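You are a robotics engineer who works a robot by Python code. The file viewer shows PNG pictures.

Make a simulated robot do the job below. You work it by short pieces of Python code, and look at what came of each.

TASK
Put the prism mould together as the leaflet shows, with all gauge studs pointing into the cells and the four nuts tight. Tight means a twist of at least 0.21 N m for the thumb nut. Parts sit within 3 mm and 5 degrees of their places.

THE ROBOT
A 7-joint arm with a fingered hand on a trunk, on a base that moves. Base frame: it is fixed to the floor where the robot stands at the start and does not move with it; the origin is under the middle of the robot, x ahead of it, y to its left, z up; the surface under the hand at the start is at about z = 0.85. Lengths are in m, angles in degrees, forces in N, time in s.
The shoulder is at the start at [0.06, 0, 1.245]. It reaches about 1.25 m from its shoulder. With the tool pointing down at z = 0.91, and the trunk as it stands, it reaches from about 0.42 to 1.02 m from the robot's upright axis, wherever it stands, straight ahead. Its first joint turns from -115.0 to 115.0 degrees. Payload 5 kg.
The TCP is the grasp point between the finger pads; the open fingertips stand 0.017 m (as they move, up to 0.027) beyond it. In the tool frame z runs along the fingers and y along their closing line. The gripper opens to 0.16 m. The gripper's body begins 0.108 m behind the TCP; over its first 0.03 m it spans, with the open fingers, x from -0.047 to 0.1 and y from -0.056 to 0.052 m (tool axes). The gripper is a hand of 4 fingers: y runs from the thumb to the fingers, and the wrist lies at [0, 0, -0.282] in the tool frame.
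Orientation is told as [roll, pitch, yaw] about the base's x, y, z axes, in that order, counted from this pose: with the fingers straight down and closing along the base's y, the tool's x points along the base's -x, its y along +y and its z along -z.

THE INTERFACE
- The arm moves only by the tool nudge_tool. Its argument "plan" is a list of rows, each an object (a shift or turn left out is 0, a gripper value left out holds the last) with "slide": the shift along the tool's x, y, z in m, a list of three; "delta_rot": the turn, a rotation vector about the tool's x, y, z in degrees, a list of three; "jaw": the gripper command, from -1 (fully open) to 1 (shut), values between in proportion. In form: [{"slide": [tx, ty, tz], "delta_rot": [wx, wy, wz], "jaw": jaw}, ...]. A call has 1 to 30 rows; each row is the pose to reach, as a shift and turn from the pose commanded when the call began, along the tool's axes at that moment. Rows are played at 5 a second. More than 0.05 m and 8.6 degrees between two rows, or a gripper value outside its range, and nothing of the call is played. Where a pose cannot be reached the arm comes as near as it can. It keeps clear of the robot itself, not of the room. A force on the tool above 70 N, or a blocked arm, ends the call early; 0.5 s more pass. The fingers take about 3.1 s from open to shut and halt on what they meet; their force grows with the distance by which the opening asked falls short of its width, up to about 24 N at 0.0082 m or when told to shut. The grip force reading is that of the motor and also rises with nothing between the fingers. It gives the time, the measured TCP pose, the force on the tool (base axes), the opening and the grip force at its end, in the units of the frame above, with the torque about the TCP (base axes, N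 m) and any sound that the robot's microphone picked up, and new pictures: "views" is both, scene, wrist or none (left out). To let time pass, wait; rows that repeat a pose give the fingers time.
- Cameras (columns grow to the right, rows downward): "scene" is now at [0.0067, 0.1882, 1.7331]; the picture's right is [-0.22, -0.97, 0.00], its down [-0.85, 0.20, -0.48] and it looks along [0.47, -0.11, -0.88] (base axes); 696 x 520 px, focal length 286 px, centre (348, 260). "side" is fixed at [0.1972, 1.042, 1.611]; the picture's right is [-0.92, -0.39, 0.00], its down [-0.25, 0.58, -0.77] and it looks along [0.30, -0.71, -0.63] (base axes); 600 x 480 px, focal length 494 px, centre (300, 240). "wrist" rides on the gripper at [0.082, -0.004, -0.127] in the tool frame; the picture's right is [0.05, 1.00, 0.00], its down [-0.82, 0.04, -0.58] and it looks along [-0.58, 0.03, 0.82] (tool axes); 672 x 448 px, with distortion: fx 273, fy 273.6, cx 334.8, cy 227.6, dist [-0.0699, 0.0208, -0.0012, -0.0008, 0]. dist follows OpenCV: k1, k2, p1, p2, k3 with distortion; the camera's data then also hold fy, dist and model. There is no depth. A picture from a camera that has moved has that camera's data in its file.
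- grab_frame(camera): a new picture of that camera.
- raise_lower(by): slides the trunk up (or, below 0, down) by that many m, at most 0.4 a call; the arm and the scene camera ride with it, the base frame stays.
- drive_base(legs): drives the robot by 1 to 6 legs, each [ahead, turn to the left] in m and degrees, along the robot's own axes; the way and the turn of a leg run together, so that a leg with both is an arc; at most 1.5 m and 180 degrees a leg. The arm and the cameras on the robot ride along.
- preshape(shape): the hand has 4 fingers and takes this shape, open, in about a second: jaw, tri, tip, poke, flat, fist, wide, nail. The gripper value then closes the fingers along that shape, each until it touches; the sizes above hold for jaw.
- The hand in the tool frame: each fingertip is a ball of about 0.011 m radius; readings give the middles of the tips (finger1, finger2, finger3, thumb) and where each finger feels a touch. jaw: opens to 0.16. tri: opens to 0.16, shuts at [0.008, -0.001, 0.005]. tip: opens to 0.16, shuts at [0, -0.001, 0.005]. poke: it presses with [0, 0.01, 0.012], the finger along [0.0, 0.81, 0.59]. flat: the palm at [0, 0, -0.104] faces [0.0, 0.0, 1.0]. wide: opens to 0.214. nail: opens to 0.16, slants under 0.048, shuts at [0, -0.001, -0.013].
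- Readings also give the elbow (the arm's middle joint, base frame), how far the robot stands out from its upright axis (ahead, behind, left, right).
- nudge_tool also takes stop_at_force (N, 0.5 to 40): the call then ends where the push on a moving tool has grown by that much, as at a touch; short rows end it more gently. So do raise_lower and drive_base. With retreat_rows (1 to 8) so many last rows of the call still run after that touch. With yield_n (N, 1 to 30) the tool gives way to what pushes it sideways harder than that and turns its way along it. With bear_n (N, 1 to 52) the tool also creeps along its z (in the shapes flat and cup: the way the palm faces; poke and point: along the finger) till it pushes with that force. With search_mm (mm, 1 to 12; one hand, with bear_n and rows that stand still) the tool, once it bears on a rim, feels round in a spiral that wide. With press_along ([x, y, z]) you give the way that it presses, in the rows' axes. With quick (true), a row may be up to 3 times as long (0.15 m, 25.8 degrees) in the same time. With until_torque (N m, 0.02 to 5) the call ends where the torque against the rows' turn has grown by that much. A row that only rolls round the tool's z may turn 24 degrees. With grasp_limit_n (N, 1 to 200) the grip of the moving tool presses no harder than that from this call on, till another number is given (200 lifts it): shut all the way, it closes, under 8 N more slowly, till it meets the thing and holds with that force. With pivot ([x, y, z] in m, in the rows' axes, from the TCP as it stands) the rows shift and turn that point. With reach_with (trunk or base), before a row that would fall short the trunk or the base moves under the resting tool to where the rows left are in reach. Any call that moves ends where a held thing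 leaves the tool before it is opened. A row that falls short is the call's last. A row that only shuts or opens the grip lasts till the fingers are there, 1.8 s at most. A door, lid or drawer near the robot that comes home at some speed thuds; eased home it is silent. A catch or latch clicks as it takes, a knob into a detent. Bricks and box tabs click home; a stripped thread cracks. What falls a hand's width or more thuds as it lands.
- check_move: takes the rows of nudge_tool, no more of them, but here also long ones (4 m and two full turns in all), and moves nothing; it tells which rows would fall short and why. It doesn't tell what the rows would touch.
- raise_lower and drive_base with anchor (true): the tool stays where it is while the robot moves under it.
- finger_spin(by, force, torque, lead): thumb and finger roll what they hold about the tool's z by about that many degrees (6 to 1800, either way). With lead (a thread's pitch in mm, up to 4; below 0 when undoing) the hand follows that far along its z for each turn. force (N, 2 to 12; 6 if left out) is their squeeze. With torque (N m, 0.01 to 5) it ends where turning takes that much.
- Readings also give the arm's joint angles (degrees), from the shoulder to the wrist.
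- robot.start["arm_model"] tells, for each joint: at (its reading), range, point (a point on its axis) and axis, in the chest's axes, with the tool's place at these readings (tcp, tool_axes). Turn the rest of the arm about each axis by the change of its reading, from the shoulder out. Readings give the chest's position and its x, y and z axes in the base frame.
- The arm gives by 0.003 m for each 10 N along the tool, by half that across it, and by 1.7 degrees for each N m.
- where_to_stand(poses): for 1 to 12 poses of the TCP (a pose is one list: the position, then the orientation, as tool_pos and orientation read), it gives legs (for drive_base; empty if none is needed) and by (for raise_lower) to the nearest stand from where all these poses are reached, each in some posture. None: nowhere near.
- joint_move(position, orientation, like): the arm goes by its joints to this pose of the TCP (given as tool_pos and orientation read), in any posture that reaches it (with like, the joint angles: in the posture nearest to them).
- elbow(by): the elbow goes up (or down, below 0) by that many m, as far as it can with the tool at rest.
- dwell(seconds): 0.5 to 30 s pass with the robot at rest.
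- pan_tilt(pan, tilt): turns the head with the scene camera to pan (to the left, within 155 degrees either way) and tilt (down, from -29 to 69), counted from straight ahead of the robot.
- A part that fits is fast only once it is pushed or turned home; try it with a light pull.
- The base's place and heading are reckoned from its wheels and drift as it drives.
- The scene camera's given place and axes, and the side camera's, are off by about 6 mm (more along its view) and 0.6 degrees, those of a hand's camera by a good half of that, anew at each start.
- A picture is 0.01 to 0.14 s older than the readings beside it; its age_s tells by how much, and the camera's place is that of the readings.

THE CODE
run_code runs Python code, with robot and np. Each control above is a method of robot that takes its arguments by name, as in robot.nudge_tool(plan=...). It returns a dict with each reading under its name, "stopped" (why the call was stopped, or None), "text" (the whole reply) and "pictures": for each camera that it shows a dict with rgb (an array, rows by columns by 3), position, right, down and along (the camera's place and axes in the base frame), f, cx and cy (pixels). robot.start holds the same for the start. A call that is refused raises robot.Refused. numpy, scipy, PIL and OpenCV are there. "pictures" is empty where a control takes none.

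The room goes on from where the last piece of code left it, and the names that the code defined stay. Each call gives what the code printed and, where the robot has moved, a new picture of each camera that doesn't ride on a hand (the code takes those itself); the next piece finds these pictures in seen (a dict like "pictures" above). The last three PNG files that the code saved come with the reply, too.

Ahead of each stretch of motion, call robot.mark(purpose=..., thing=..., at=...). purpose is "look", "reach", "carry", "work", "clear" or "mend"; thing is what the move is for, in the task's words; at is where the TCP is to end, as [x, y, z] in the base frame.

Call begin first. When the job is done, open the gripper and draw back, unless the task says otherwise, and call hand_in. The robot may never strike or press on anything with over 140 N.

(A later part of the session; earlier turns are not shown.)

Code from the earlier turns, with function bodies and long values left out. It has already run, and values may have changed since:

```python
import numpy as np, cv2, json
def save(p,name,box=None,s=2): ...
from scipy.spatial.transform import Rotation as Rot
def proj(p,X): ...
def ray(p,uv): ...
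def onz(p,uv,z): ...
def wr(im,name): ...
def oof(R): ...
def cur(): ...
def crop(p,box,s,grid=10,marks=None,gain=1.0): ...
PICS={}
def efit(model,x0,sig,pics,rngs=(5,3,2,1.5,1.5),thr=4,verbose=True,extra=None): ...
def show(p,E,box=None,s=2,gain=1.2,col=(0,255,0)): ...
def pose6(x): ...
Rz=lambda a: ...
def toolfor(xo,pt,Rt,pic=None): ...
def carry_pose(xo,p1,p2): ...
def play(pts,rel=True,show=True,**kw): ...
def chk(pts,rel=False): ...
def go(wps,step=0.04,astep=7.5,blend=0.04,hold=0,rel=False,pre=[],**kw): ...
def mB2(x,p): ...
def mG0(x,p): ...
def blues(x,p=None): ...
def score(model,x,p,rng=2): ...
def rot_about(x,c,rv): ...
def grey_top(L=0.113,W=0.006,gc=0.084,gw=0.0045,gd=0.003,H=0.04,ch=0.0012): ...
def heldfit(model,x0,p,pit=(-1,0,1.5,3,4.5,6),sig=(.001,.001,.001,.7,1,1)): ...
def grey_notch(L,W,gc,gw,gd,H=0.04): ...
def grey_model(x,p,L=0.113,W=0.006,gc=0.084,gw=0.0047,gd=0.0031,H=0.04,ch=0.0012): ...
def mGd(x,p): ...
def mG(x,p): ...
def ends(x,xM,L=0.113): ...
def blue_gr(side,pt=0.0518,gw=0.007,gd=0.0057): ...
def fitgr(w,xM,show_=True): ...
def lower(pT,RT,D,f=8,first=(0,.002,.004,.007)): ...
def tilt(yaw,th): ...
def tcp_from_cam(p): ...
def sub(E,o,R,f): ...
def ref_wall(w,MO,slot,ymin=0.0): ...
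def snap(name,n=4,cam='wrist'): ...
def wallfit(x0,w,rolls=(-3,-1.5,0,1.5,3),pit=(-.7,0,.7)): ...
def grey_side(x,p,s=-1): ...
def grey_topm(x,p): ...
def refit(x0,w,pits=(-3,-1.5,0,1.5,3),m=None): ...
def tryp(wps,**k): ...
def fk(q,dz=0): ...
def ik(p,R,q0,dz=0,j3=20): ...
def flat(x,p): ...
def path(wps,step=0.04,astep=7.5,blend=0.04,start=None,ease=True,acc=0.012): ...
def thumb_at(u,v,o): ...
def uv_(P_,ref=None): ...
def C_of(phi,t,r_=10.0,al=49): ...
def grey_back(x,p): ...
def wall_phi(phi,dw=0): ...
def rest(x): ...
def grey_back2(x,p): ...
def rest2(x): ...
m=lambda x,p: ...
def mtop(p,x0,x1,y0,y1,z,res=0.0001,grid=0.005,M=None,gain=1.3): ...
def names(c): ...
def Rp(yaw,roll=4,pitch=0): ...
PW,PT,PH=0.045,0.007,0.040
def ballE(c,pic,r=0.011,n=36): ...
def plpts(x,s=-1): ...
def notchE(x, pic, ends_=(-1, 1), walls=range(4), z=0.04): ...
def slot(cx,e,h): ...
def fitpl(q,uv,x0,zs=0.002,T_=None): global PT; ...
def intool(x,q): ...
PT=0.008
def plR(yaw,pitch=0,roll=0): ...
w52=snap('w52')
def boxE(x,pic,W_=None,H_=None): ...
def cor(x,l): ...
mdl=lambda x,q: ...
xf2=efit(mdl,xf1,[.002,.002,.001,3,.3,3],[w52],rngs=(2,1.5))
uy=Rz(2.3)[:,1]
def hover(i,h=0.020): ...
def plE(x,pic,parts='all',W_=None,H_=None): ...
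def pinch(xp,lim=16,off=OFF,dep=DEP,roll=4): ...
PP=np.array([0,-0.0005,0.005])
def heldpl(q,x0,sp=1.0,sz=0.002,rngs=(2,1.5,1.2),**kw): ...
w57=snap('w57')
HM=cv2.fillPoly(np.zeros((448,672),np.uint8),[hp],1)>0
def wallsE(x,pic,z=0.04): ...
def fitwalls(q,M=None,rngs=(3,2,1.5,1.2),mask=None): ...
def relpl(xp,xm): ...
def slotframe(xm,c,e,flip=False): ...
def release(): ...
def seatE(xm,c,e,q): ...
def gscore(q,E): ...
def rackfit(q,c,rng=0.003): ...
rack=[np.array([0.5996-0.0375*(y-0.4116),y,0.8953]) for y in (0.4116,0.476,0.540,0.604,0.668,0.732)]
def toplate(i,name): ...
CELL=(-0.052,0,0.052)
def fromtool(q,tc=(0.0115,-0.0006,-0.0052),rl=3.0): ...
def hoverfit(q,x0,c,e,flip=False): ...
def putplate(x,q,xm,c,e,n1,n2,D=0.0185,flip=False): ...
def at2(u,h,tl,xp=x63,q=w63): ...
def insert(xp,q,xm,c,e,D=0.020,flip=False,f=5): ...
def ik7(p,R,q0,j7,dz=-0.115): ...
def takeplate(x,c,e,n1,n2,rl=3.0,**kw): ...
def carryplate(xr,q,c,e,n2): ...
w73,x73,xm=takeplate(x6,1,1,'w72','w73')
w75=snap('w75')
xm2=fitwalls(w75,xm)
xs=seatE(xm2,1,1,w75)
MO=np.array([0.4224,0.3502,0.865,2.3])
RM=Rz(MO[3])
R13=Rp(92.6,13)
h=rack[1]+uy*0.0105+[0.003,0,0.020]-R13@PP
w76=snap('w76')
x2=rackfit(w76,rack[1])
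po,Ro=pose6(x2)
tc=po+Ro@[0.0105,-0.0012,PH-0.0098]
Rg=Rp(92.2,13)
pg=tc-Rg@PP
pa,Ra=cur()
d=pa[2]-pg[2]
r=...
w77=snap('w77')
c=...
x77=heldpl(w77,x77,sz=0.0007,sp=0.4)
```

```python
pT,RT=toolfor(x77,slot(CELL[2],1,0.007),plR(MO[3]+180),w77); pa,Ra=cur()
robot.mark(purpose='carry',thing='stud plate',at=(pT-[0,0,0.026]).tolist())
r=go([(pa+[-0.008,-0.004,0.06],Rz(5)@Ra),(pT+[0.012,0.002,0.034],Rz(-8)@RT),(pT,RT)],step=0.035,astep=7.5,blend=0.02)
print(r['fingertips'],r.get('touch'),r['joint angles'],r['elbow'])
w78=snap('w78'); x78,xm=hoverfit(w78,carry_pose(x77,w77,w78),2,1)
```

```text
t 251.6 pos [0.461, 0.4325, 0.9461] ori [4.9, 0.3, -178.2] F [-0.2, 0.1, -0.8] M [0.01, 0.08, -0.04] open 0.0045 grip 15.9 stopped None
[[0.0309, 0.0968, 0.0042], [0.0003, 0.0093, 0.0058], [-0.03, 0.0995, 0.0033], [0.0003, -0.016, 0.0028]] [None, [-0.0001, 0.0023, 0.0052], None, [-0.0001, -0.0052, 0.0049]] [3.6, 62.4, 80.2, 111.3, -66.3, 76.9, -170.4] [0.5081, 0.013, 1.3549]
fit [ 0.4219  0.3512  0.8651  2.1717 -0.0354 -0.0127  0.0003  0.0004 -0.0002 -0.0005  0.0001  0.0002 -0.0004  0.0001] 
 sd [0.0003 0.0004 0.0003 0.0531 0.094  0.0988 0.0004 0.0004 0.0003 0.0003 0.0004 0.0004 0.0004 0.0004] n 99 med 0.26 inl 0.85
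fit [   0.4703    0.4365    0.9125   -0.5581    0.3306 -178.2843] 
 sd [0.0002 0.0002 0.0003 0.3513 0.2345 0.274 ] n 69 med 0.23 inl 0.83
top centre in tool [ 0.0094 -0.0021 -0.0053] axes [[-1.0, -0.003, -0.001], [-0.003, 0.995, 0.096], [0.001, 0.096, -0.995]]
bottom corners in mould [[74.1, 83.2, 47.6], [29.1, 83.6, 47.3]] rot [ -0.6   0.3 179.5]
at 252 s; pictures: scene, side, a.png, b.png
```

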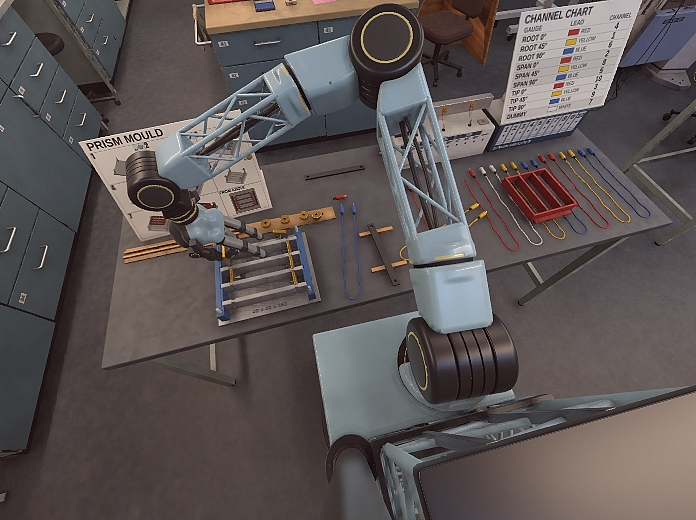

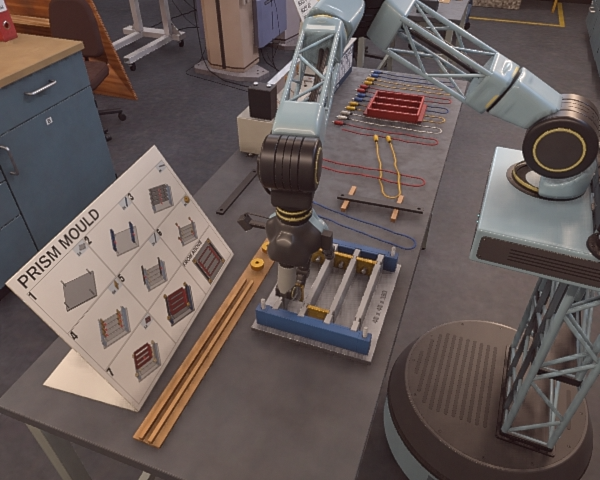

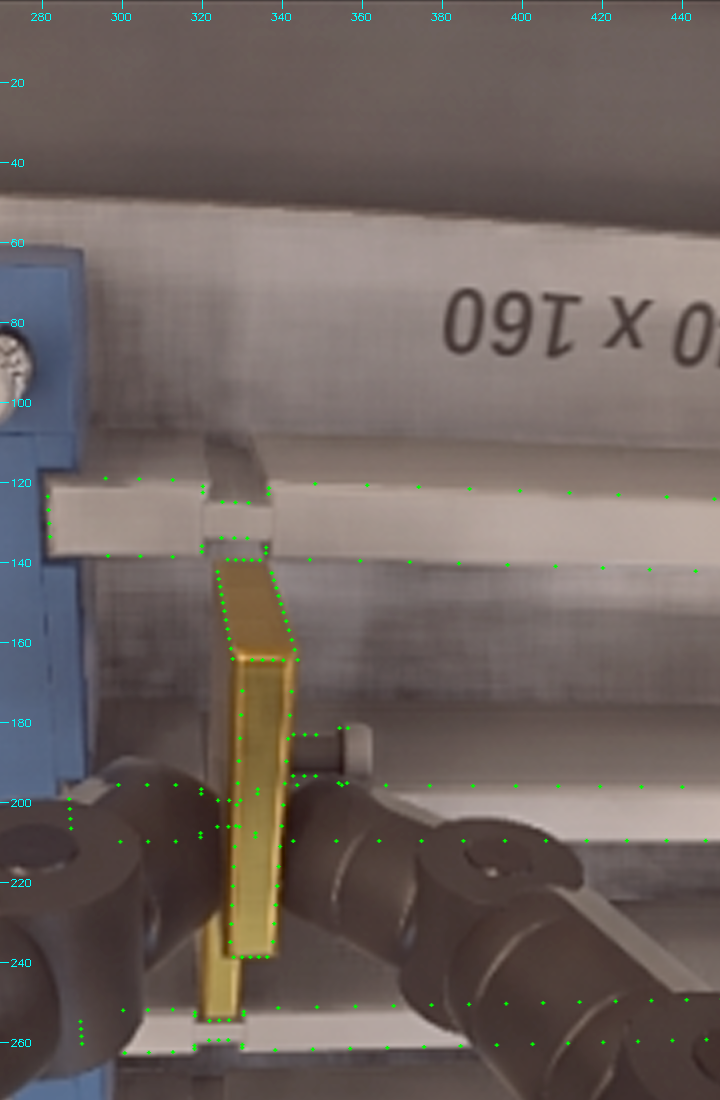

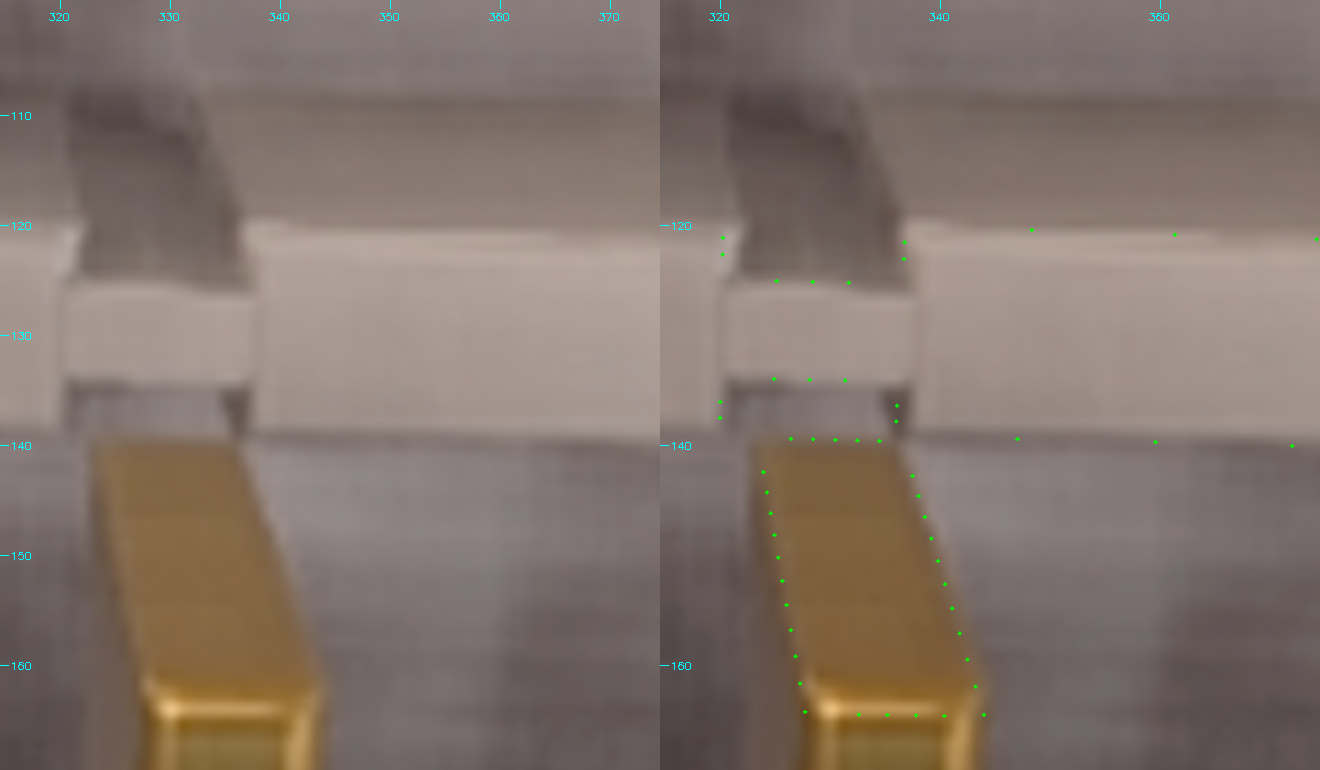

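```python
xm[13]-=0.0007
def insert(xp,q,xm,c,e,D=0.020,flip=False,f=5):
    xm=xm.copy(); xm[10:]*=0.6
    o,yaw,gap=slotframe(xm,c,e); print('gap',round(gap,4),'yaw',round(yaw,2)); Rs=Rz(yaw); mid=(gap-PW)/2
    def at(u,h,tl):
        Rw=plR(yaw,-tl); return toolfor(xp,o+Rs@[u,0,h]+Rw@[PW/2,0,0],Rw,q)
    seq=[(.0015,.003,3),(.0015,.0005,4.5),(.0014,-.002,4.5),(.0004,-.0026,4.5),(.0002,-.0045,4.2),(.0003,-.0068,3),(mid,-.009,1.4),(mid,-.012,0.3),(mid,-.0155,0),(mid,-D,0)]
    pts=[at(*s) for s in seq]; c_=chk(pts,True)
    if 'every row' not in c_: raise RuntimeError(c_)
    r=play(pts,stop_at_force=f)
    print('short by',(cur()[0]-at(*seq[-1])[0]).round(4),r['fingertips'],r.get('touch'),r['joint angles']); return r,at
at=putplate(x78,w78,xm,2,1,'w79','w80',D=0.0185)
```

```text
gap 0.0457 yaw -177.95
t 253.9 pos [0.4605, 0.4332, 0.9221] ori [5.6, -0.2, -177.8] F [-2.0, 0.0, -0.5] M [0.0, -0.01, 0.04] open 0.0044 grip 16.0 stopped None
short by [-0.0006 -0.0006  0.0005] [[0.0309, 0.0968, 0.0042], [0.0003, 0.0093, 0.0058], [-0.03, 0.0995, 0.0033], [0.0001, -0.0166, 0.003]] [None, [0.0002, 0.0026, 0.0045], None, [0.0, -0.0061, 0.0039]] [3.3, 68.2, 81.4, 111.3, -70.8, 80.1, -168.7]
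in-hand match 6.487934 6.10018
t 256.0 pos [0.4602, 0.4341, 0.9398] ori [5.5, -0.2, -177.7] F [-1.1, 0.2, -0.1] M [0.01, -0.01, 0.02] open 0.0264 grip 0.1 stopped None
fit [ 0.4211  0.3492  0.8646  2.1745 -0.0066 -0.0138  0.0003  0.0004 -0.0004 -0.0003  0.0001  0.0002 -0.0004  0.    ] 
 sd [0.0003 0.0004 0.0003 0.0534 0.0934 0.0988 0.0004 0.0004 0.0003 0.0003 0.0004 0.0004 0.0004 0.0004] n 94 med 0.28 inl 0.79
at 256 s; pictures: scene, side, a.png
```

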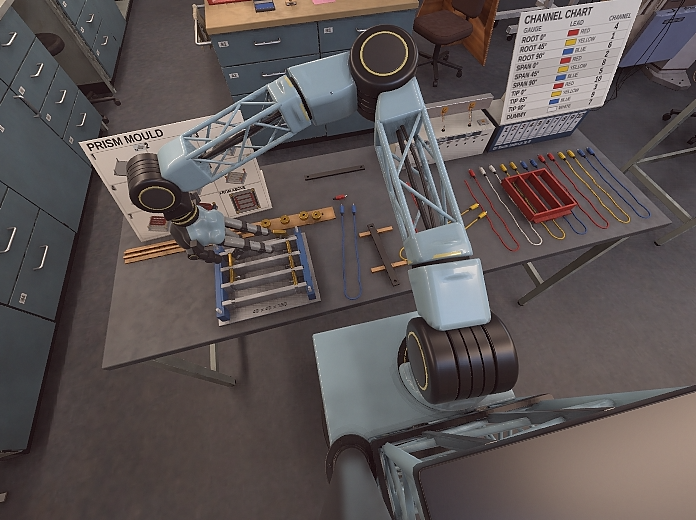

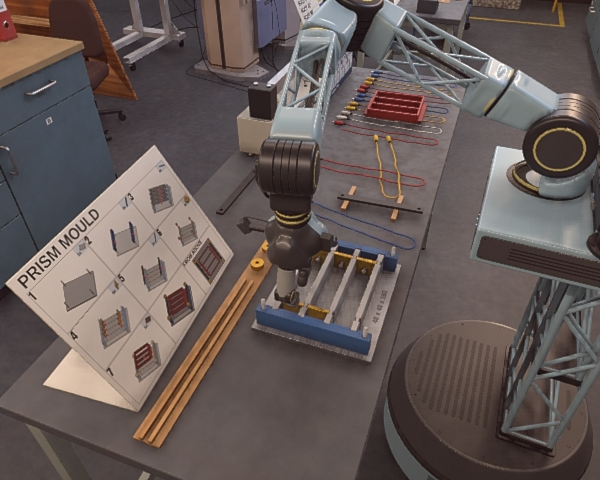

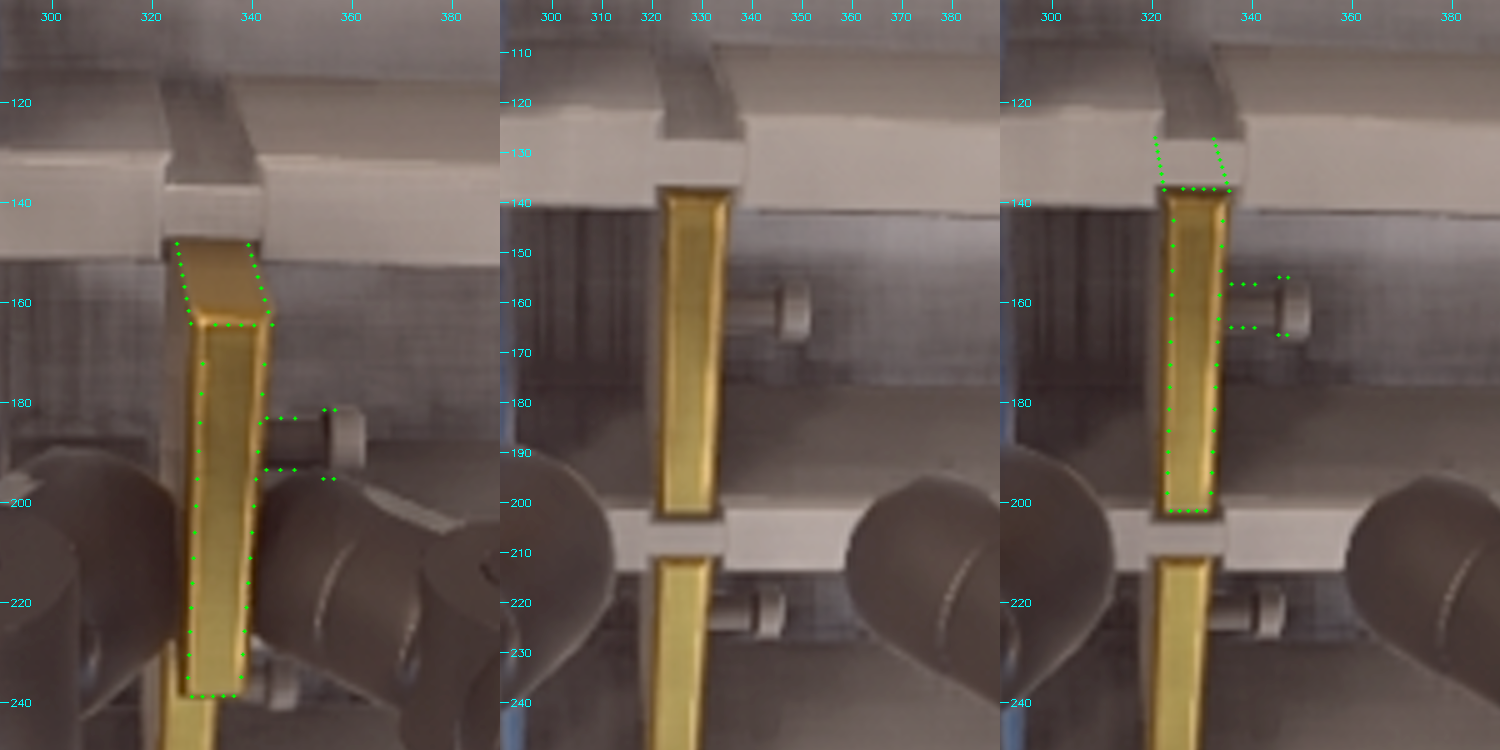

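```python
q=w57
def intool_px(q,uv,xp):
    o=q['Rt'].T@(q['position']-q['tcp']); v=q['Rt'].T@ray(q,uv); t_=(xp-o[0])/v[0]; X=o+v*t_
    return X,(q['Rt']@(X-o))@q['along']
for nm,uv,xp_,rp in (('f DIP',(399,216),0.012,20),('f PIP',(461,268),0.0135,27),('t IP',(282,213),0.0135,27),('t MCP',(197,253),0.018,39),('spare DIP',(550,175),0.042,21),('spare PIP',(585,221),0.0435,31)):
    X,d=intool_px(q,uv,xp_); print(nm,X.round(4),'r',round(rp*d/273,4))
mdl=lambda x,q:boxE(x,q,0.040,0.045)
qs=[dict(PICS[k],mask=HM) for k in ('w57','w65','w63')]
for k in ('w57','w59','w65','w63'):
    q=PICS[k]; print(k,proj(q,cor(xf2,[0,0,.045])))
wr(np.hstack([crop(PICS['w57'],(315,255,385,305),10,gain=1.2),show(PICS['w57'],mdl(xf2,PICS['w57']),(315,255,385,305),10)]),'a.png')
wr(np.hstack([crop(PICS['w65'],(315,205,385,260),10,gain=1.2),show(PICS['w65'],mdl(xf2,PICS['w65']),(315,205,385,260),10)]),'b.png')
```

```text
f DIP [ 0.012   0.0296 -0.0162] r 0.0097
f PIP [ 0.0135  0.0464 -0.0533] r 0.0101
t IP [ 0.0135 -0.0266 -0.0207] r 0.0126
t MCP [ 0.018  -0.0507 -0.0561] r 0.0136
spare DIP [ 0.042   0.0861 -0.0263] r 0.0084
spare PIP [ 0.0435  0.0711 -0.0638] r 0.0087
w57 [347.7882 285.2789]
w59 [349.4704 288.2525]
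w65 [351.4927 243.0718]
w63 [349.3117 242.4583]
at 256 s; pictures: a.png, b.png
```

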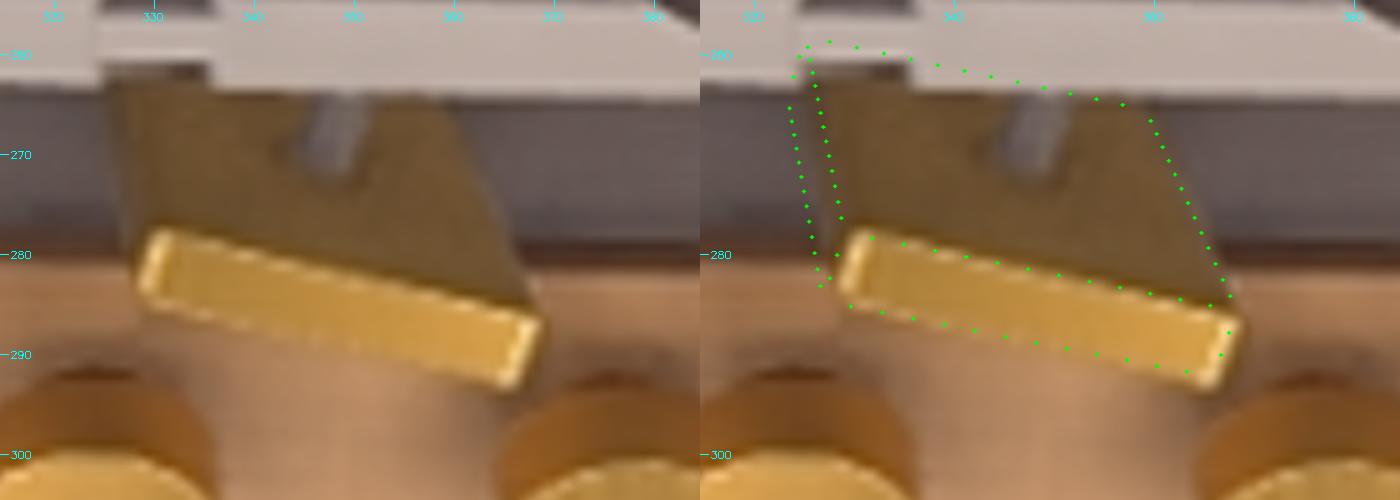

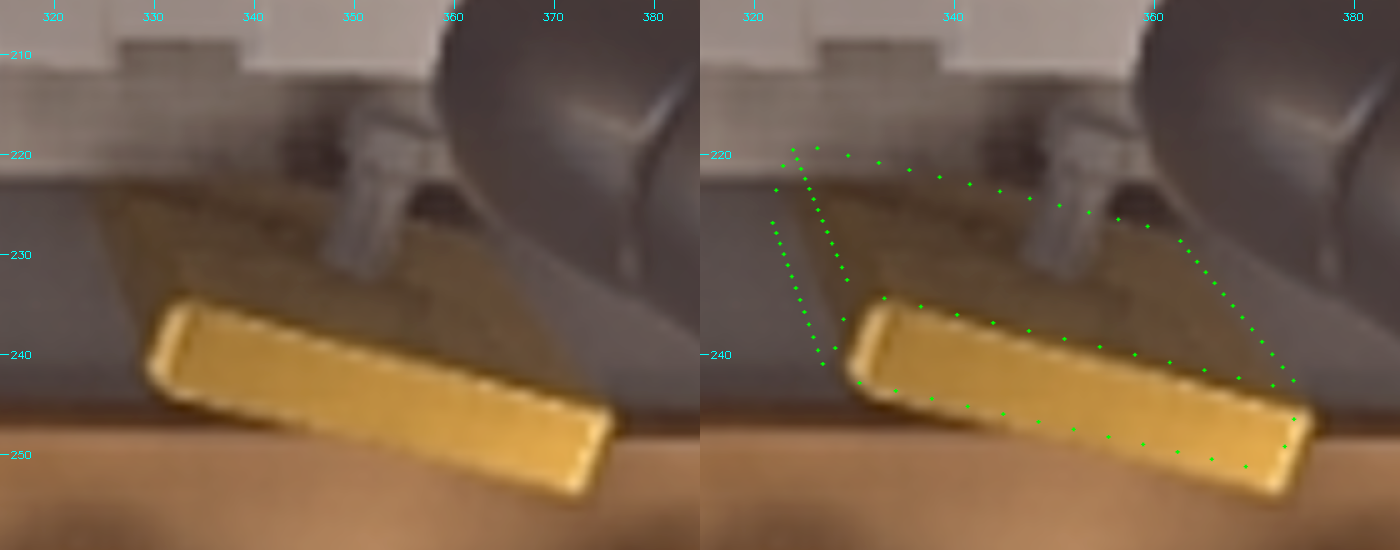

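```python
xf3=efit(mdl,xf2+[0.001,0.0012,0,0,0,-1.5],[.002,.002,.001,2,.2,2],[PICS['w57']],rngs=(2,1.5,1.2))
xf4=efit(mdl,xf2+[0.002,0.002,0,0,0,-1.5],[.002,.002,.001,2,.2,2],[PICS['w65']],rngs=(2,1.5,1.2))
for x in (xf3,xf4): print(cor(x,[0,0,.045]))
print('leaflet corner',onz(w57,(347.5,330),0.852),onz(w57,(421,328),0.852), onz(w52,(197,19),0.852),onz(w52,(300,348),0.852))
LB0=np.array([0.675,0.30,0.851]); LB1=np.array([0.629,0.72,0.851])
lu=(LB1-LB0)/np.linalg.norm(LB1-LB0); lb=np.array([lu[1],-lu[0],0]); lv=(np.array([0,0,1])+0.58*lb); lv/=np.linalg.norm(lv); ln=np.cross(lv,lu)
def dbox(Pts,c,R,h):
    d=abs((Pts-c)@R)-h; return np.linalg.norm(np.maximum(d,0),axis=1)+np.minimum(d.max(1),0)
def dcyl(Pts,c,r,z1):
    d=np.c_[np.linalg.norm(Pts[:,:2]-c[:2],axis=1)-r,Pts[:,2]-z1]; return np.linalg.norm(np.maximum(d,0),axis=1)+np.minimum(d.max(1),0)
NUTS=[np.array(v) for v in ((0.602,0.330),(0.604,0.268),(0.607,0.206),(0.599,0.166))]
def obst(Pts):
    D={}; M=lambda v:MO[:3]+RM@np.array(v)
    D['table']=Pts[:,2]-0.851
    D['base']=dbox(Pts,M([0,0,-.007]),RM,[.118,.14,.007])
    D['grey']=np.min([dbox(Pts,M([-.078+.052*i,0,.02]),RM,[.006,.1125,.02]) for i in range(4)],0)
    D['blue']=np.min([dbox(Pts,M([0,e*.118,.02]),RM,[.112,.01,.02]) for e in (-1,1)],0)
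    D['stud']=np.min([dcyl(Pts,M([a*.1,b*.118,0]),.004,.928) for a in (-1,1) for b in (-1,1)],0)
    if len(NUTS): D['nut']=np.min([dcyl(Pts,n,.0145,.875) for n in NUTS],0)
    D['rail']=dbox(Pts,np.array([0.593,0.57,0.857]),RM,[.011,.198,.007])
    D['leaf']=dbox(Pts,LB0+lu*0.211+lv*0.15,np.c_[lu,lv,ln],[.211,.15,.002])
    return D
def handpts(op=0.005,curl=0):
    d=(op-0.005)/2; S_=[]
    def chain(js):
        for (a,ra),(b,rb) in zip(js[:-1],js[1:]):
            for s in np.linspace(0,1,5): S_.append(np.r_[np.array(a)*(1-s)+np.array(b)*s,ra*(1-s)+rb*s])
    chain([((0,.012+d,.006),.010),((0,.030+d*.8,-.016),.0125),((0,.046+d*.5,-.053),.0135),((0,.04,-.10),.014)])
    chain([((0,-.014-d,.004),.011),((0,-.027-d*.9,-.021),.0145),((0,-.051-d*.6,-.056),.018),((0,-.04,-.11),.018)])
    for sx in (-.03,.03):
        tp=np.array([sx,.124,-.014])*(1-curl)+np.array([sx,.095,.004])*curl
        b=np.array([sx,.04,-.10]); chain([(tp,.010),(tp*.72+b*.28+[0,.005,.003],.0125),(tp*.42+b*.58+[0,.007,.003],.0135),(b,.014)])
    for x_ in (-.03,0,.03):
        for y_ in (-.038,0,.034):
            for z_ in (-.125,-.16): S_.append([x_,y_,z_,.019])
    for x_ in (.06,.085): S_.append([x_,-.004,-.13,.022])
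    for z_ in (-.2,-.24): S_.append([0,0,z_,.045])
    S_.append([0,0,-.282,.07])
    return np.array(S_)
def clear(p,R,op=0.005,curl=0,n=3):
    S_=handpts(op,curl); D=obst(S_[:,:3]@R.T+p)
    return sorted([(round(float((v-S_[:,3]).min())*1000,1),k,int((v-S_[:,3]).argmin())) for k,v in D.items()])[:n]
xF=(xf3+xf4)/2
def leanpose(lean):
    # plate turned about its front bottom edge
    e0=cor(xF,[0,PT/2,0]); R=Rot.from_euler('xyz',[-lean,0,xF[5]],degrees=True).as_matrix(); return e0-R@[0,PT/2,0],R
def gripA(lean,pitch,roll=4,off=0.011,dep=0.010):
    po,Ro=leanpose(lean); c=po+Ro@[off,0,0.045-dep]
    Rt=Ro@Rot.from_euler('y',pitch,degrees=True).as_matrix()@np.diag([1.,-1,-1])@Rot.from_euler('x',-roll,degrees=True).as_matrix()
    return c-Rt@PP,Rt
for pitch in (0,20,35,45):
    for lean in (0,5,10):
        p_,R_=gripA(lean,pitch); print(pitch,lean,p_.round(3),oof(R_).round(),clear(p_,R_),clear(p_,R_,0.026),clear(p_,R_,0.005,0.5,1))
```

```text
fit [  0.5597   0.2845   0.8515 -18.5756   0.2072  77.0504] 
 sd [0.0008 0.0002 0.0008 0.4516 0.1891 0.6291] n 67 med 0.35 inl 0.73
fit [  0.5611   0.2859   0.8515 -18.9383   0.2197  75.5717] 
 sd [0.0007 0.0003 0.0009 0.3971 0.1888 0.4943] n 52 med 0.18 inl 0.88
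[0.5458 0.2879 0.8941]
[0.547  0.2897 0.8941]
leaflet corner [0.6782 0.3051 0.852 ] [0.6687 0.4068 0.852 ] [0.678  0.3046 0.852 ] [0.6323 0.7308 0.852 ]
0 0 [0.563 0.296 0.89 ] [   4.    0. -104.] [(7.7, 'leaf', 45), (9.1, 'grey', 21), (10.6, 'base', 15)] [(2.1, 'grey', 21), (7.7, 'leaf', 45), (8.1, 'nut', 0)] [(9.1, 'grey', 21)]
0 5 [0.56  0.297 0.89 ] [   9.    0. -104.] [(2.9, 'grey', 21), (8.8, 'base', 15), (17.3, 'leaf', 45)] [(-4.3, 'grey', 21), (6.7, 'base', 15), (11.5, 'nut', 0)] [(2.9, 'grey', 21)]
0 10 [0.557 0.297 0.89 ] [  14.    0. -104.] [(-3.4, 'grey', 21), (7.2, 'base', 15), (21.1, 'table', 15)] [(-10.7, 'grey', 21), (4.5, 'base', 15), (15.0, 'nut', 0)] [(-3.4, 'grey', 21)]
20 0 [0.564 0.297 0.89 ] [   4.  -20. -104.] [(-1.5, 'leaf', 45), (9.9, 'grey', 22), (10.6, 'base', 15)] [(-1.5, 'leaf', 45), (3.3, 'grey', 21), (8.2, 'nut', 0)] [(6.1, 'leaf', 45)]
20 5 [0.56  0.298 0.89 ] [   9.  -20. -106.] [(3.2, 'grey', 22), (8.0, 'leaf', 45), (8.8, 'base', 15)] [(-3.2, 'grey', 21), (6.7, 'base', 15), (8.0, 'leaf', 45)] [(3.2, 'grey', 22)]
20 10 [0.557 0.299 0.89 ] [  15.  -20. -107.] [(-3.4, 'grey', 22), (7.2, 'base', 15), (17.9, 'leaf', 45)] [(-9.5, 'grey', 21), (4.6, 'base', 15), (15.0, 'nut', 0)] [(-3.4, 'grey', 22)]
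35 0 [0.564 0.299 0.889] [   4.  -35. -104.] [(-7.4, 'leaf', 45), (8.8, 'grey', 23), (10.6, 'base', 15)] [(-7.4, 'leaf', 45), (2.5, 'grey', 22), (8.2, 'nut', 0)] [(1.4, 'leaf', 45)]
35 5 [0.561 0.299 0.89 ] [  10.  -35. -107.] [(1.3, 'leaf', 45), (1.9, 'grey', 23), (8.8, 'base', 15)] [(-4.3, 'grey', 22), (1.3, 'leaf', 45), (6.8, 'base', 15)] [(1.9, 'grey', 23)]
35 10 [0.557 0.3   0.889] [  16.  -34. -111.] [(-4.8, 'grey', 23), (7.2, 'base', 15), (10.6, 'leaf', 45)] [(-11.2, 'grey', 22), (4.7, 'base', 15), (10.6, 'leaf', 45)] [(-4.8, 'grey', 23)]
45 0 [0.564 0.299 0.889] [   4.  -45. -104.] [(-11.1, 'leaf', 45), (6.1, 'grey', 23), (10.6, 'base', 15)] [(-11.1, 'leaf', 45), (1.0, 'grey', 22), (8.2, 'nut', 0)] [(-1.3, 'leaf', 45)]
45 5 [0.561 0.3   0.889] [  11.  -45. -109.] [(-2.9, 'leaf', 45), (-0.8, 'grey', 23), (8.8, 'base', 15)] [(-5.9, 'grey', 23), (-2.9, 'leaf', 45), (6.9, 'base', 15)] [(-0.8, 'grey', 23)]
45 10 [0.558 0.301 0.889] [  18.  -44. -114.] [(-7.9, 'grey', 23), (6.0, 'leaf', 45), (7.1, 'base', 15)] [(-12.5, 'grey', 23), (4.7, 'base', 15), (6.0, 'leaf', 45)] [(-7.9, 'grey', 23)]
at 256 s; pictures: none, as the robot has not moved
```

```python
LB0=np.array([0.678,0.305,0.851]); LB1=np.array([0.632,0.731,0.851])
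lu=(LB1-LB0)/np.linalg.norm(LB1-LB0); lb=np.array([lu[1],-lu[0],0]); lv=(np.array([0,0,1])+0.58*lb); lv/=np.linalg.norm(lv); ln=np.cross(lv,lu)
for pitch in (-25,-35,-40,-45):
    for lean,roll in ((0,4),(0,0),(-4,4),(4,0)):
        p_,R_=gripA(lean,pitch,roll,off=-0.011); print(pitch,lean,roll,p_.round(3),oof(R_).round(),clear(p_,R_),clear(p_,R_,0.026,n=2),clear(p_,R_,0.005,1,1))
def rackpose(y,yaw=272.3):
    # pose of the same body (as it stands now, 40 wide x 45 high) laid on its long edge in the groove
    c=np.array([0.5986-0.0375*(y-0.4116),y,0.8553+0.02]); R=Rz(yaw)@Rot.from_euler('y',90,degrees=True).as_matrix(); return c-R@[0,0,0.0225],R
for pitch in (-35,-40,-45):
    p_,R_=gripA(0,pitch,4,off=-0.011); po,Ro=leanpose(0)
    for y in (0.58,0.61):
        p2,R2=rackpose(y); D_=R2@Ro.T; pr,Rr_=p2+D_@(p_-po),D_@R_
        print(pitch,y,pr.round(3),oof(Rr_).round(),clear(pr,Rr_,0.005,1),clear(pr,Rr_,0.026,0))
```

```text
-25 0 4 [0.558 0.272 0.89 ] [   4.   25. -104.] [(-0.7, 'grey', 21), (9.3, 'base', 15), (9.8, 'blue', 21)] [(-5.9, 'grey', 21), (4.2, 'nut', 0)] [(-0.7, 'grey', 21)]
-25 0 0 [0.558 0.272 0.89 ] [   0.   25. -104.] [(2.2, 'grey', 21), (9.3, 'blue', 21), (10.2, 'base', 15)] [(-3.0, 'grey', 19), (3.0, 'nut', 0)] [(2.2, 'grey', 21)]
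-25 -4 4 [0.56  0.272 0.889] [  -0.   25. -106.] [(4.0, 'grey', 21), (8.5, 'nut', 1), (9.5, 'blue', 21)] [(-1.6, 'grey', 21), (1.1, 'nut', 0)] [(4.0, 'grey', 21)]
-25 4 0 [0.555 0.273 0.89 ] [   4.   25. -102.] [(-2.4, 'grey', 21), (9.4, 'base', 15), (9.5, 'blue', 21)] [(-7.3, 'grey', 19), (6.0, 'nut', 0)] [(-2.4, 'grey', 21)]
-35 0 4 [0.557 0.272 0.889] [   4.   35. -104.] [(-3.4, 'grey', 21), (4.4, 'blue', 21), (9.1, 'stud', 22)] [(-8.9, 'grey', 21), (4.1, 'nut', 0)] [(-3.4, 'grey', 21)]
-35 0 0 [0.558 0.272 0.889] [   0.   35. -104.] [(-0.8, 'grey', 21), (3.4, 'blue', 21), (5.9, 'stud', 22)] [(-6.1, 'grey', 21), (3.1, 'nut', 0)] [(-0.8, 'grey', 21)]
-35 -4 4 [0.56  0.271 0.889] [  -1.   35. -106.] [(1.2, 'grey', 22), (4.1, 'blue', 21), (5.9, 'stud', 22)] [(-4.8, 'grey', 21), (1.1, 'nut', 0)] [(1.2, 'grey', 22)]
-35 4 0 [0.555 0.272 0.89 ] [   5.   35. -101.] [(-5.4, 'grey', 21), (3.6, 'blue', 22), (9.3, 'base', 15)] [(-9.4, 'grey', 21), (5.0, 'blue', 22)] [(-5.4, 'grey', 21)]
-40 0 4 [0.557 0.271 0.889] [   4.   40. -104.] [(-4.9, 'grey', 21), (1.1, 'blue', 22), (7.1, 'stud', 22)] [(-10.7, 'grey', 21), (2.9, 'blue', 22)] [(-4.9, 'grey', 21)]
-40 0 0 [0.558 0.271 0.889] [   0.   40. -104.] [(-2.4, 'grey', 21), (0.5, 'blue', 21), (3.7, 'stud', 22)] [(-8.0, 'grey', 21), (2.4, 'blue', 22)] [(-2.4, 'grey', 21)]
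-40 -4 4 [0.56  0.271 0.889] [  -1.   40. -107.] [(-1.2, 'grey', 22), (1.4, 'blue', 21), (3.8, 'stud', 22)] [(-6.6, 'grey', 21), (1.1, 'nut', 0)] [(-1.2, 'grey', 22)]
-40 4 0 [0.555 0.272 0.889] [   5.   40. -100.] [(-7.0, 'grey', 21), (-0.1, 'blue', 22), (7.3, 'stud', 22)] [(-11.3, 'grey', 21), (1.2, 'blue', 22)] [(-7.0, 'grey', 21)]
-45 0 4 [0.557 0.271 0.889] [   4.   45. -104.] [(-7.2, 'grey', 22), (-2.3, 'blue', 22), (5.4, 'stud', 22)] [(-12.6, 'grey', 21), (-0.5, 'blue', 22)] [(-7.2, 'grey', 22)]
-45 0 0 [0.558 0.271 0.889] [   0.   45. -104.] [(-4.9, 'grey', 22), (-2.7, 'blue', 22), (1.9, 'stud', 22)] [(-10.1, 'grey', 21), (-1.4, 'blue', 22)] [(-4.9, 'grey', 22)]
-45 -4 4 [0.56  0.27  0.888] [  -2.   45. -108.] [(-3.7, 'grey', 22), (-1.5, 'blue', 22), (2.0, 'stud', 22)] [(-8.5, 'grey', 21), (0.4, 'blue', 22)] [(-3.7, 'grey', 22)]
-45 4 0 [0.555 0.272 0.889] [   6.   45. -100.] [(-8.3, 'grey', 21), (-3.8, 'blue', 22), (5.6, 'stud', 22)] [(-13.3, 'grey', 21), (-2.5, 'blue', 22)] [(-8.3, 'grey', 21)]
-35 0.58 [0.593 0.563 0.889] [  4. -55.  92.] [(-3.7, 'blue', 56), (5.1, 'table', 45), (7.7, 'stud', 56)] [(-10.7, 'blue', 56), (-2.4, 'stud', 56), (7.8, 'rail', 79)]
-35 0.61 [0.592 0.593 0.889] [  4. -55.  92.] [(5.1, 'table', 45), (7.8, 'rail', 79), (16.9, 'leaf', 24)] [(7.8, 'rail', 79), (11.3, 'leaf', 24), (12.2, 'blue', 57)]
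-40 0.58 [0.593 0.564 0.89 ] [  4. -50.  92.] [(-1.2, 'blue', 56), (7.2, 'table', 45), (8.8, 'stud', 56)] [(-4.2, 'blue', 54), (-1.0, 'stud', 56), (14.3, 'rail', 15)]
-40 0.61 [0.592 0.594 0.89 ] [  4. -50.  92.] [(7.2, 'table', 45), (11.5, 'rail', 15), (18.7, 'leaf', 24)] [(13.1, 'leaf', 24), (14.3, 'rail', 15), (17.6, 'blue', 57)]
-45 0.58 [0.593 0.564 0.89 ] [  4. -45.  92.] [(3.6, 'blue', 54), (9.5, 'table', 45), (10.4, 'stud', 56)] [(1.1, 'stud', 56), (1.5, 'blue', 54), (14.2, 'rail', 15)]
-45 0.61 [0.592 0.594 0.89 ] [  4. -45.  92.] [(9.5, 'table', 45), (11.5, 'rail', 15), (20.3, 'leaf', 24)] [(14.3, 'rail', 15), (14.8, 'leaf', 24), (23.6, 'table', 45)]
at 256 s; pictures: none, as the robot has not moved
```

```python
def gripB(lean,pitch,roll=4,off=0.011,dep=0.010,dyaw=0):
    po,Ro=leanpose(lean); c=po+Ro@[off,0,0.045-dep]
    Rt=Rz(dyaw)@Ro@Rot.from_euler('y',pitch,degrees=True).as_matrix()@np.diag([-1.,1,-1])@Rot.from_euler('x',-roll,degrees=True).as_matrix()
    return c-Rt@PP,Rt
print('A')
for pitch in (0,-10,-20):
    for lean,roll in ((0,4),(-3,4),(-5,4)):
        p_,R_=gripA(lean,pitch,roll,off=-0.011); print(pitch,lean,roll,p_.round(3),oof(R_).round(),clear(p_,R_),clear(p_,R_,0.018,n=2),clear(p_,R_,0.005,1,1))
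print('B')
for pitch in (0,15,30,45):
    for lean,roll in ((-5,10),(-10,10),(-15,8)):
        p_,R_=gripB(lean,pitch,roll); print(pitch,lean,roll,p_.round(3),oof(R_).round(),clear(p_,R_),clear(p_,R_,0.018,n=2),clear(p_,R_,0.005,.3,1))
```

```text
A
0 0 4 [0.558 0.274 0.89 ] [   4.    0. -104.] [(4.2, 'grey', 21), (9.3, 'base', 15), (11.5, 'nut', 1)] [(0.3, 'grey', 21), (6.8, 'nut', 0)] [(4.2, 'grey', 21)]
0 -3 4 [0.56  0.274 0.89 ] [   1.    0. -104.] [(7.8, 'grey', 21), (9.3, 'nut', 1), (10.0, 'base', 15)] [(3.9, 'grey', 21), (4.6, 'nut', 0)] [(7.8, 'grey', 21)]
0 -5 4 [0.562 0.274 0.89 ] [  -1.    0. -104.] [(7.8, 'nut', 1), (10.2, 'grey', 21), (10.4, 'base', 15)] [(3.2, 'nut', 0), (6.3, 'grey', 21)] [(7.8, 'nut', 1)]
-10 0 4 [0.558 0.274 0.89 ] [   4.   10. -104.] [(2.7, 'grey', 21), (9.3, 'base', 15), (11.6, 'nut', 1)] [(-1.0, 'grey', 21), (6.8, 'nut', 0)] [(2.7, 'grey', 21)]
-10 -3 4 [0.56  0.273 0.89 ] [   1.   10. -104.] [(6.3, 'grey', 21), (9.3, 'nut', 1), (10.0, 'base', 15)] [(2.5, 'grey', 21), (4.6, 'nut', 0)] [(6.3, 'grey', 21)]
-10 -5 4 [0.561 0.273 0.89 ] [  -1.   10. -105.] [(7.8, 'nut', 1), (8.7, 'grey', 21), (10.4, 'base', 15)] [(3.2, 'nut', 0), (4.9, 'grey', 21)] [(7.8, 'nut', 1)]
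-20 0 4 [0.558 0.273 0.89 ] [   4.   20. -104.] [(0.6, 'grey', 21), (9.3, 'base', 15), (11.5, 'nut', 1)] [(-3.0, 'grey', 21), (6.8, 'nut', 0)] [(0.6, 'grey', 21)]
-20 -3 4 [0.56  0.272 0.89 ] [   1.   20. -105.] [(4.1, 'grey', 21), (9.3, 'nut', 1), (10.0, 'base', 15)] [(0.4, 'grey', 21), (4.6, 'nut', 0)] [(4.1, 'grey', 21)]
-20 -5 4 [0.561 0.272 0.889] [  -1.   20. -106.] [(6.5, 'grey', 21), (7.8, 'nut', 1), (10.4, 'base', 15)] [(2.7, 'grey', 21), (3.2, 'nut', 0)] [(6.5, 'grey', 21)]
B
0 -5 10 [0.567 0.295 0.89 ] [15.  0. 76.] [(8.4, 'nut', 16), (14.9, 'base', 0), (20.2, 'table', 15)] [(3.7, 'nut', 16), (14.3, 'base', 0)] [(8.4, 'nut', 16)]
0 -10 10 [0.57  0.294 0.889] [20.  0. 76.] [(5.0, 'nut', 17), (16.7, 'base', 0), (18.3, 'table', 15)] [(0.2, 'nut', 16), (16.1, 'base', 0)] [(5.0, 'nut', 17)]
0 -15 8 [0.573 0.293 0.888] [23. -0. 76.] [(1.9, 'nut', 17), (16.6, 'table', 15), (18.2, 'base', 0)] [(-2.6, 'nut', 16), (14.1, 'table', 15)] [(1.9, 'nut', 17)]
15 -5 10 [0.567 0.296 0.89 ] [15. 15. 78.] [(8.8, 'nut', 16), (12.9, 'grey', 30), (14.9, 'base', 0)] [(4.0, 'nut', 16), (12.9, 'grey', 30)] [(8.8, 'nut', 16)]
15 -10 10 [0.571 0.295 0.889] [20. 15. 79.] [(5.5, 'nut', 16), (16.7, 'base', 0), (18.3, 'table', 15)] [(0.6, 'nut', 16), (16.1, 'base', 0)] [(5.5, 'nut', 16)]
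15 -15 8 [0.574 0.295 0.888] [24. 14. 80.] [(2.7, 'nut', 16), (16.7, 'table', 15), (18.2, 'base', 0)] [(-2.0, 'nut', 16), (14.1, 'table', 15)] [(2.7, 'nut', 16)]
30 -5 10 [0.567 0.297 0.889] [16. 30. 79.] [(3.8, 'grey', 30), (9.1, 'nut', 16), (14.8, 'base', 0)] [(3.8, 'grey', 30), (4.2, 'nut', 15)] [(4.6, 'grey', 33)]
30 -10 10 [0.571 0.297 0.888] [22. 29. 82.] [(5.8, 'nut', 16), (14.7, 'grey', 30), (16.7, 'base', 0)] [(0.9, 'nut', 16), (14.7, 'grey', 30)] [(5.8, 'nut', 16)]
30 -15 8 [0.574 0.296 0.887] [25. 29. 85.] [(3.2, 'nut', 16), (16.7, 'table', 15), (18.1, 'base', 0)] [(-1.5, 'nut', 16), (14.3, 'table', 15)] [(3.2, 'nut', 16)]
45 -5 10 [0.568 0.298 0.888] [17. 45. 81.] [(-3.1, 'grey', 34), (9.2, 'nut', 16), (14.6, 'base', 0)] [(-3.1, 'grey', 34), (4.1, 'nut', 15)] [(-8.4, 'grey', 34)]
45 -10 10 [0.571 0.298 0.887] [24. 44. 86.] [(2.7, 'grey', 33), (6.1, 'nut', 16), (7.2, 'leaf', 82)] [(1.1, 'nut', 16), (2.7, 'grey', 33)] [(-3.2, 'grey', 33)]
45 -15 8 [0.574 0.297 0.886] [29. 43. 91.] [(-3.7, 'leaf', 82), (3.6, 'nut', 16), (7.0, 'grey', 33)] [(-3.7, 'leaf', 82), (-1.1, 'nut', 16)] [(-3.7, 'leaf', 82)]
at 256 s; pictures: none, as the robot has not moved
```

```python
def fing(op): return np.array([0,0.0118+(op-0.005)/2,0.006])
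def toolat(c,R,pt): return c-R@pt,R
OPN=0.021
edge=cor(xF,[0.010,PT/2,0.045]); nrm=Rz(xF[5])[:,1]; print('edge',edge)
def Rb(roll,pitch,yaw=None): return Rz(xF[5] if yaw is None else yaw)@Rot.from_euler('y',pitch,degrees=True).as_matrix()@np.diag([-1.,1,-1])@Rot.from_euler('x',-roll,degrees=True).as_matrix()
po,Ro=leanpose(0); cg=po+Ro@[0.0105,0,0.035]
for r0,p0_ in ((2,0),(4,8),(6,10),(8,15)):
    for dz in (0.012,0.003,0):
        p_,R_=toolat(edge+nrm*0.0115+[0,0,dz],Rb(r0,p0_),fing(OPN)); print('start',r0,p0_,dz,p_.round(3),clear(p_,R_,OPN))
for r1,p1_ in ((12,15),(14,20),(15,25),(16,30)):
    p_,R_=toolat(cg-nrm*0.003,Rb(r1,p1_),PP); print('end',r1,p1_,p_.round(3),clear(p_,R_,OPN),clear(p_,R_,0.005,0.15,2))
```

```text
edge [0.5451 0.2994 0.8928]
start 2 0 0.012 [0.553 0.297 0.91 ] [(9.7, 'grey', 2), (27.4, 'nut', 15), (29.8, 'base', 0)]
start 2 0 0.003 [0.553 0.297 0.901] [(4.1, 'grey', 3), (20.8, 'base', 0), (20.8, 'nut', 15)]
start 2 0 0 [0.553 0.297 0.898] [(1.5, 'grey', 30), (17.8, 'base', 0), (18.9, 'nut', 15)]
start 4 8 0.012 [0.554 0.298 0.909] [(10.5, 'grey', 2), (26.3, 'nut', 15), (29.8, 'base', 0)]
start 4 8 0.003 [0.554 0.298 0.9  ] [(3.6, 'grey', 30), (19.8, 'nut', 15), (20.8, 'base', 0)]
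start 4 8 0 [0.554 0.298 0.897] [(0.6, 'grey', 30), (17.8, 'base', 0), (18.0, 'nut', 15)]
start 6 10 0.012 [0.554 0.298 0.909] [(11.0, 'grey', 2), (25.1, 'nut', 15), (29.8, 'base', 0)]
start 6 10 0.003 [0.554 0.298 0.9  ] [(5.9, 'grey', 30), (18.9, 'nut', 15), (20.8, 'base', 0)]
start 6 10 0 [0.554 0.298 0.897] [(2.9, 'grey', 30), (17.1, 'nut', 15), (17.8, 'base', 0)]
start 8 15 0.012 [0.554 0.298 0.908] [(11.6, 'grey', 2), (24.0, 'nut', 15), (29.8, 'base', 0)]
start 8 15 0.003 [0.554 0.298 0.899] [(6.2, 'grey', 30), (17.9, 'nut', 15), (20.8, 'base', 0)]
start 8 15 0 [0.554 0.298 0.896] [(3.2, 'grey', 30), (16.3, 'nut', 15), (17.8, 'base', 0)]
end 12 15 [0.567 0.296 0.89 ] [(3.4, 'nut', 15), (7.0, 'grey', 30), (13.7, 'base', 0)] [(5.9, 'grey', 30), (9.5, 'nut', 16)]
end 14 20 [0.567 0.296 0.89 ] [(2.9, 'nut', 15), (8.4, 'grey', 30), (14.3, 'base', 0)] [(7.8, 'grey', 30), (9.1, 'nut', 16)]
end 15 25 [0.567 0.296 0.89 ] [(2.7, 'nut', 15), (7.8, 'grey', 30), (14.6, 'base', 0)] [(7.8, 'grey', 30), (8.9, 'nut', 16)]
end 16 30 [0.567 0.297 0.889] [(2.4, 'nut', 15), (7.4, 'grey', 30), (14.7, 'base', 0)] [(7.0, 'grey', 33), (8.6, 'nut', 16)]
at 256 s; pictures: none, as the robot has not moved
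```

```python
ph,Rh_=toolat(edge+nrm*0.0125+[0,0,0.02],Rb(8,15),fing(OPN))
robot.mark(purpose='mend',thing='fallen stud plate',at=[0.567,0.296,0.89])
pa,Ra=cur()
r=go([(pa+[0.006,-0.012,0.03],Ra,OPN),(ph+[-0.008,0.015,0.04],Rz(10)@Rh_,OPN),(ph,Rh_,OPN)],step=0.04,astep=8.3,blend=0.03)
print(r['joint angles'],r['fingertips'])
w81=snap('w81'); wr(np.hstack([crop(w81,(270,120,420,270),4.6,gain=1.2),show(w81,mdl(xF,w81),(270,120,420,270),4.6)]),'a.png'); save(w81,'b.png')
```

```text
t 260.4 pos [0.5527, 0.298, 0.9166] ori [8.1, 15.0, 76.1] F [0.6, 0.3, -1.3] M [0.01, -0.01, -0.03] open 0.0223 grip 0.1 stopped None
[10.5, 56.9, 65.1, 104.3, -50.9, 76.5, -89.9] [[0.03, 0.1239, -0.0148], [0.0002, 0.0207, 0.0061], [-0.0299, 0.1248, -0.0158], [-0.0005, -0.0229, 0.0042]]
at 260 s; pictures: scene, side, a.png, b.png
```

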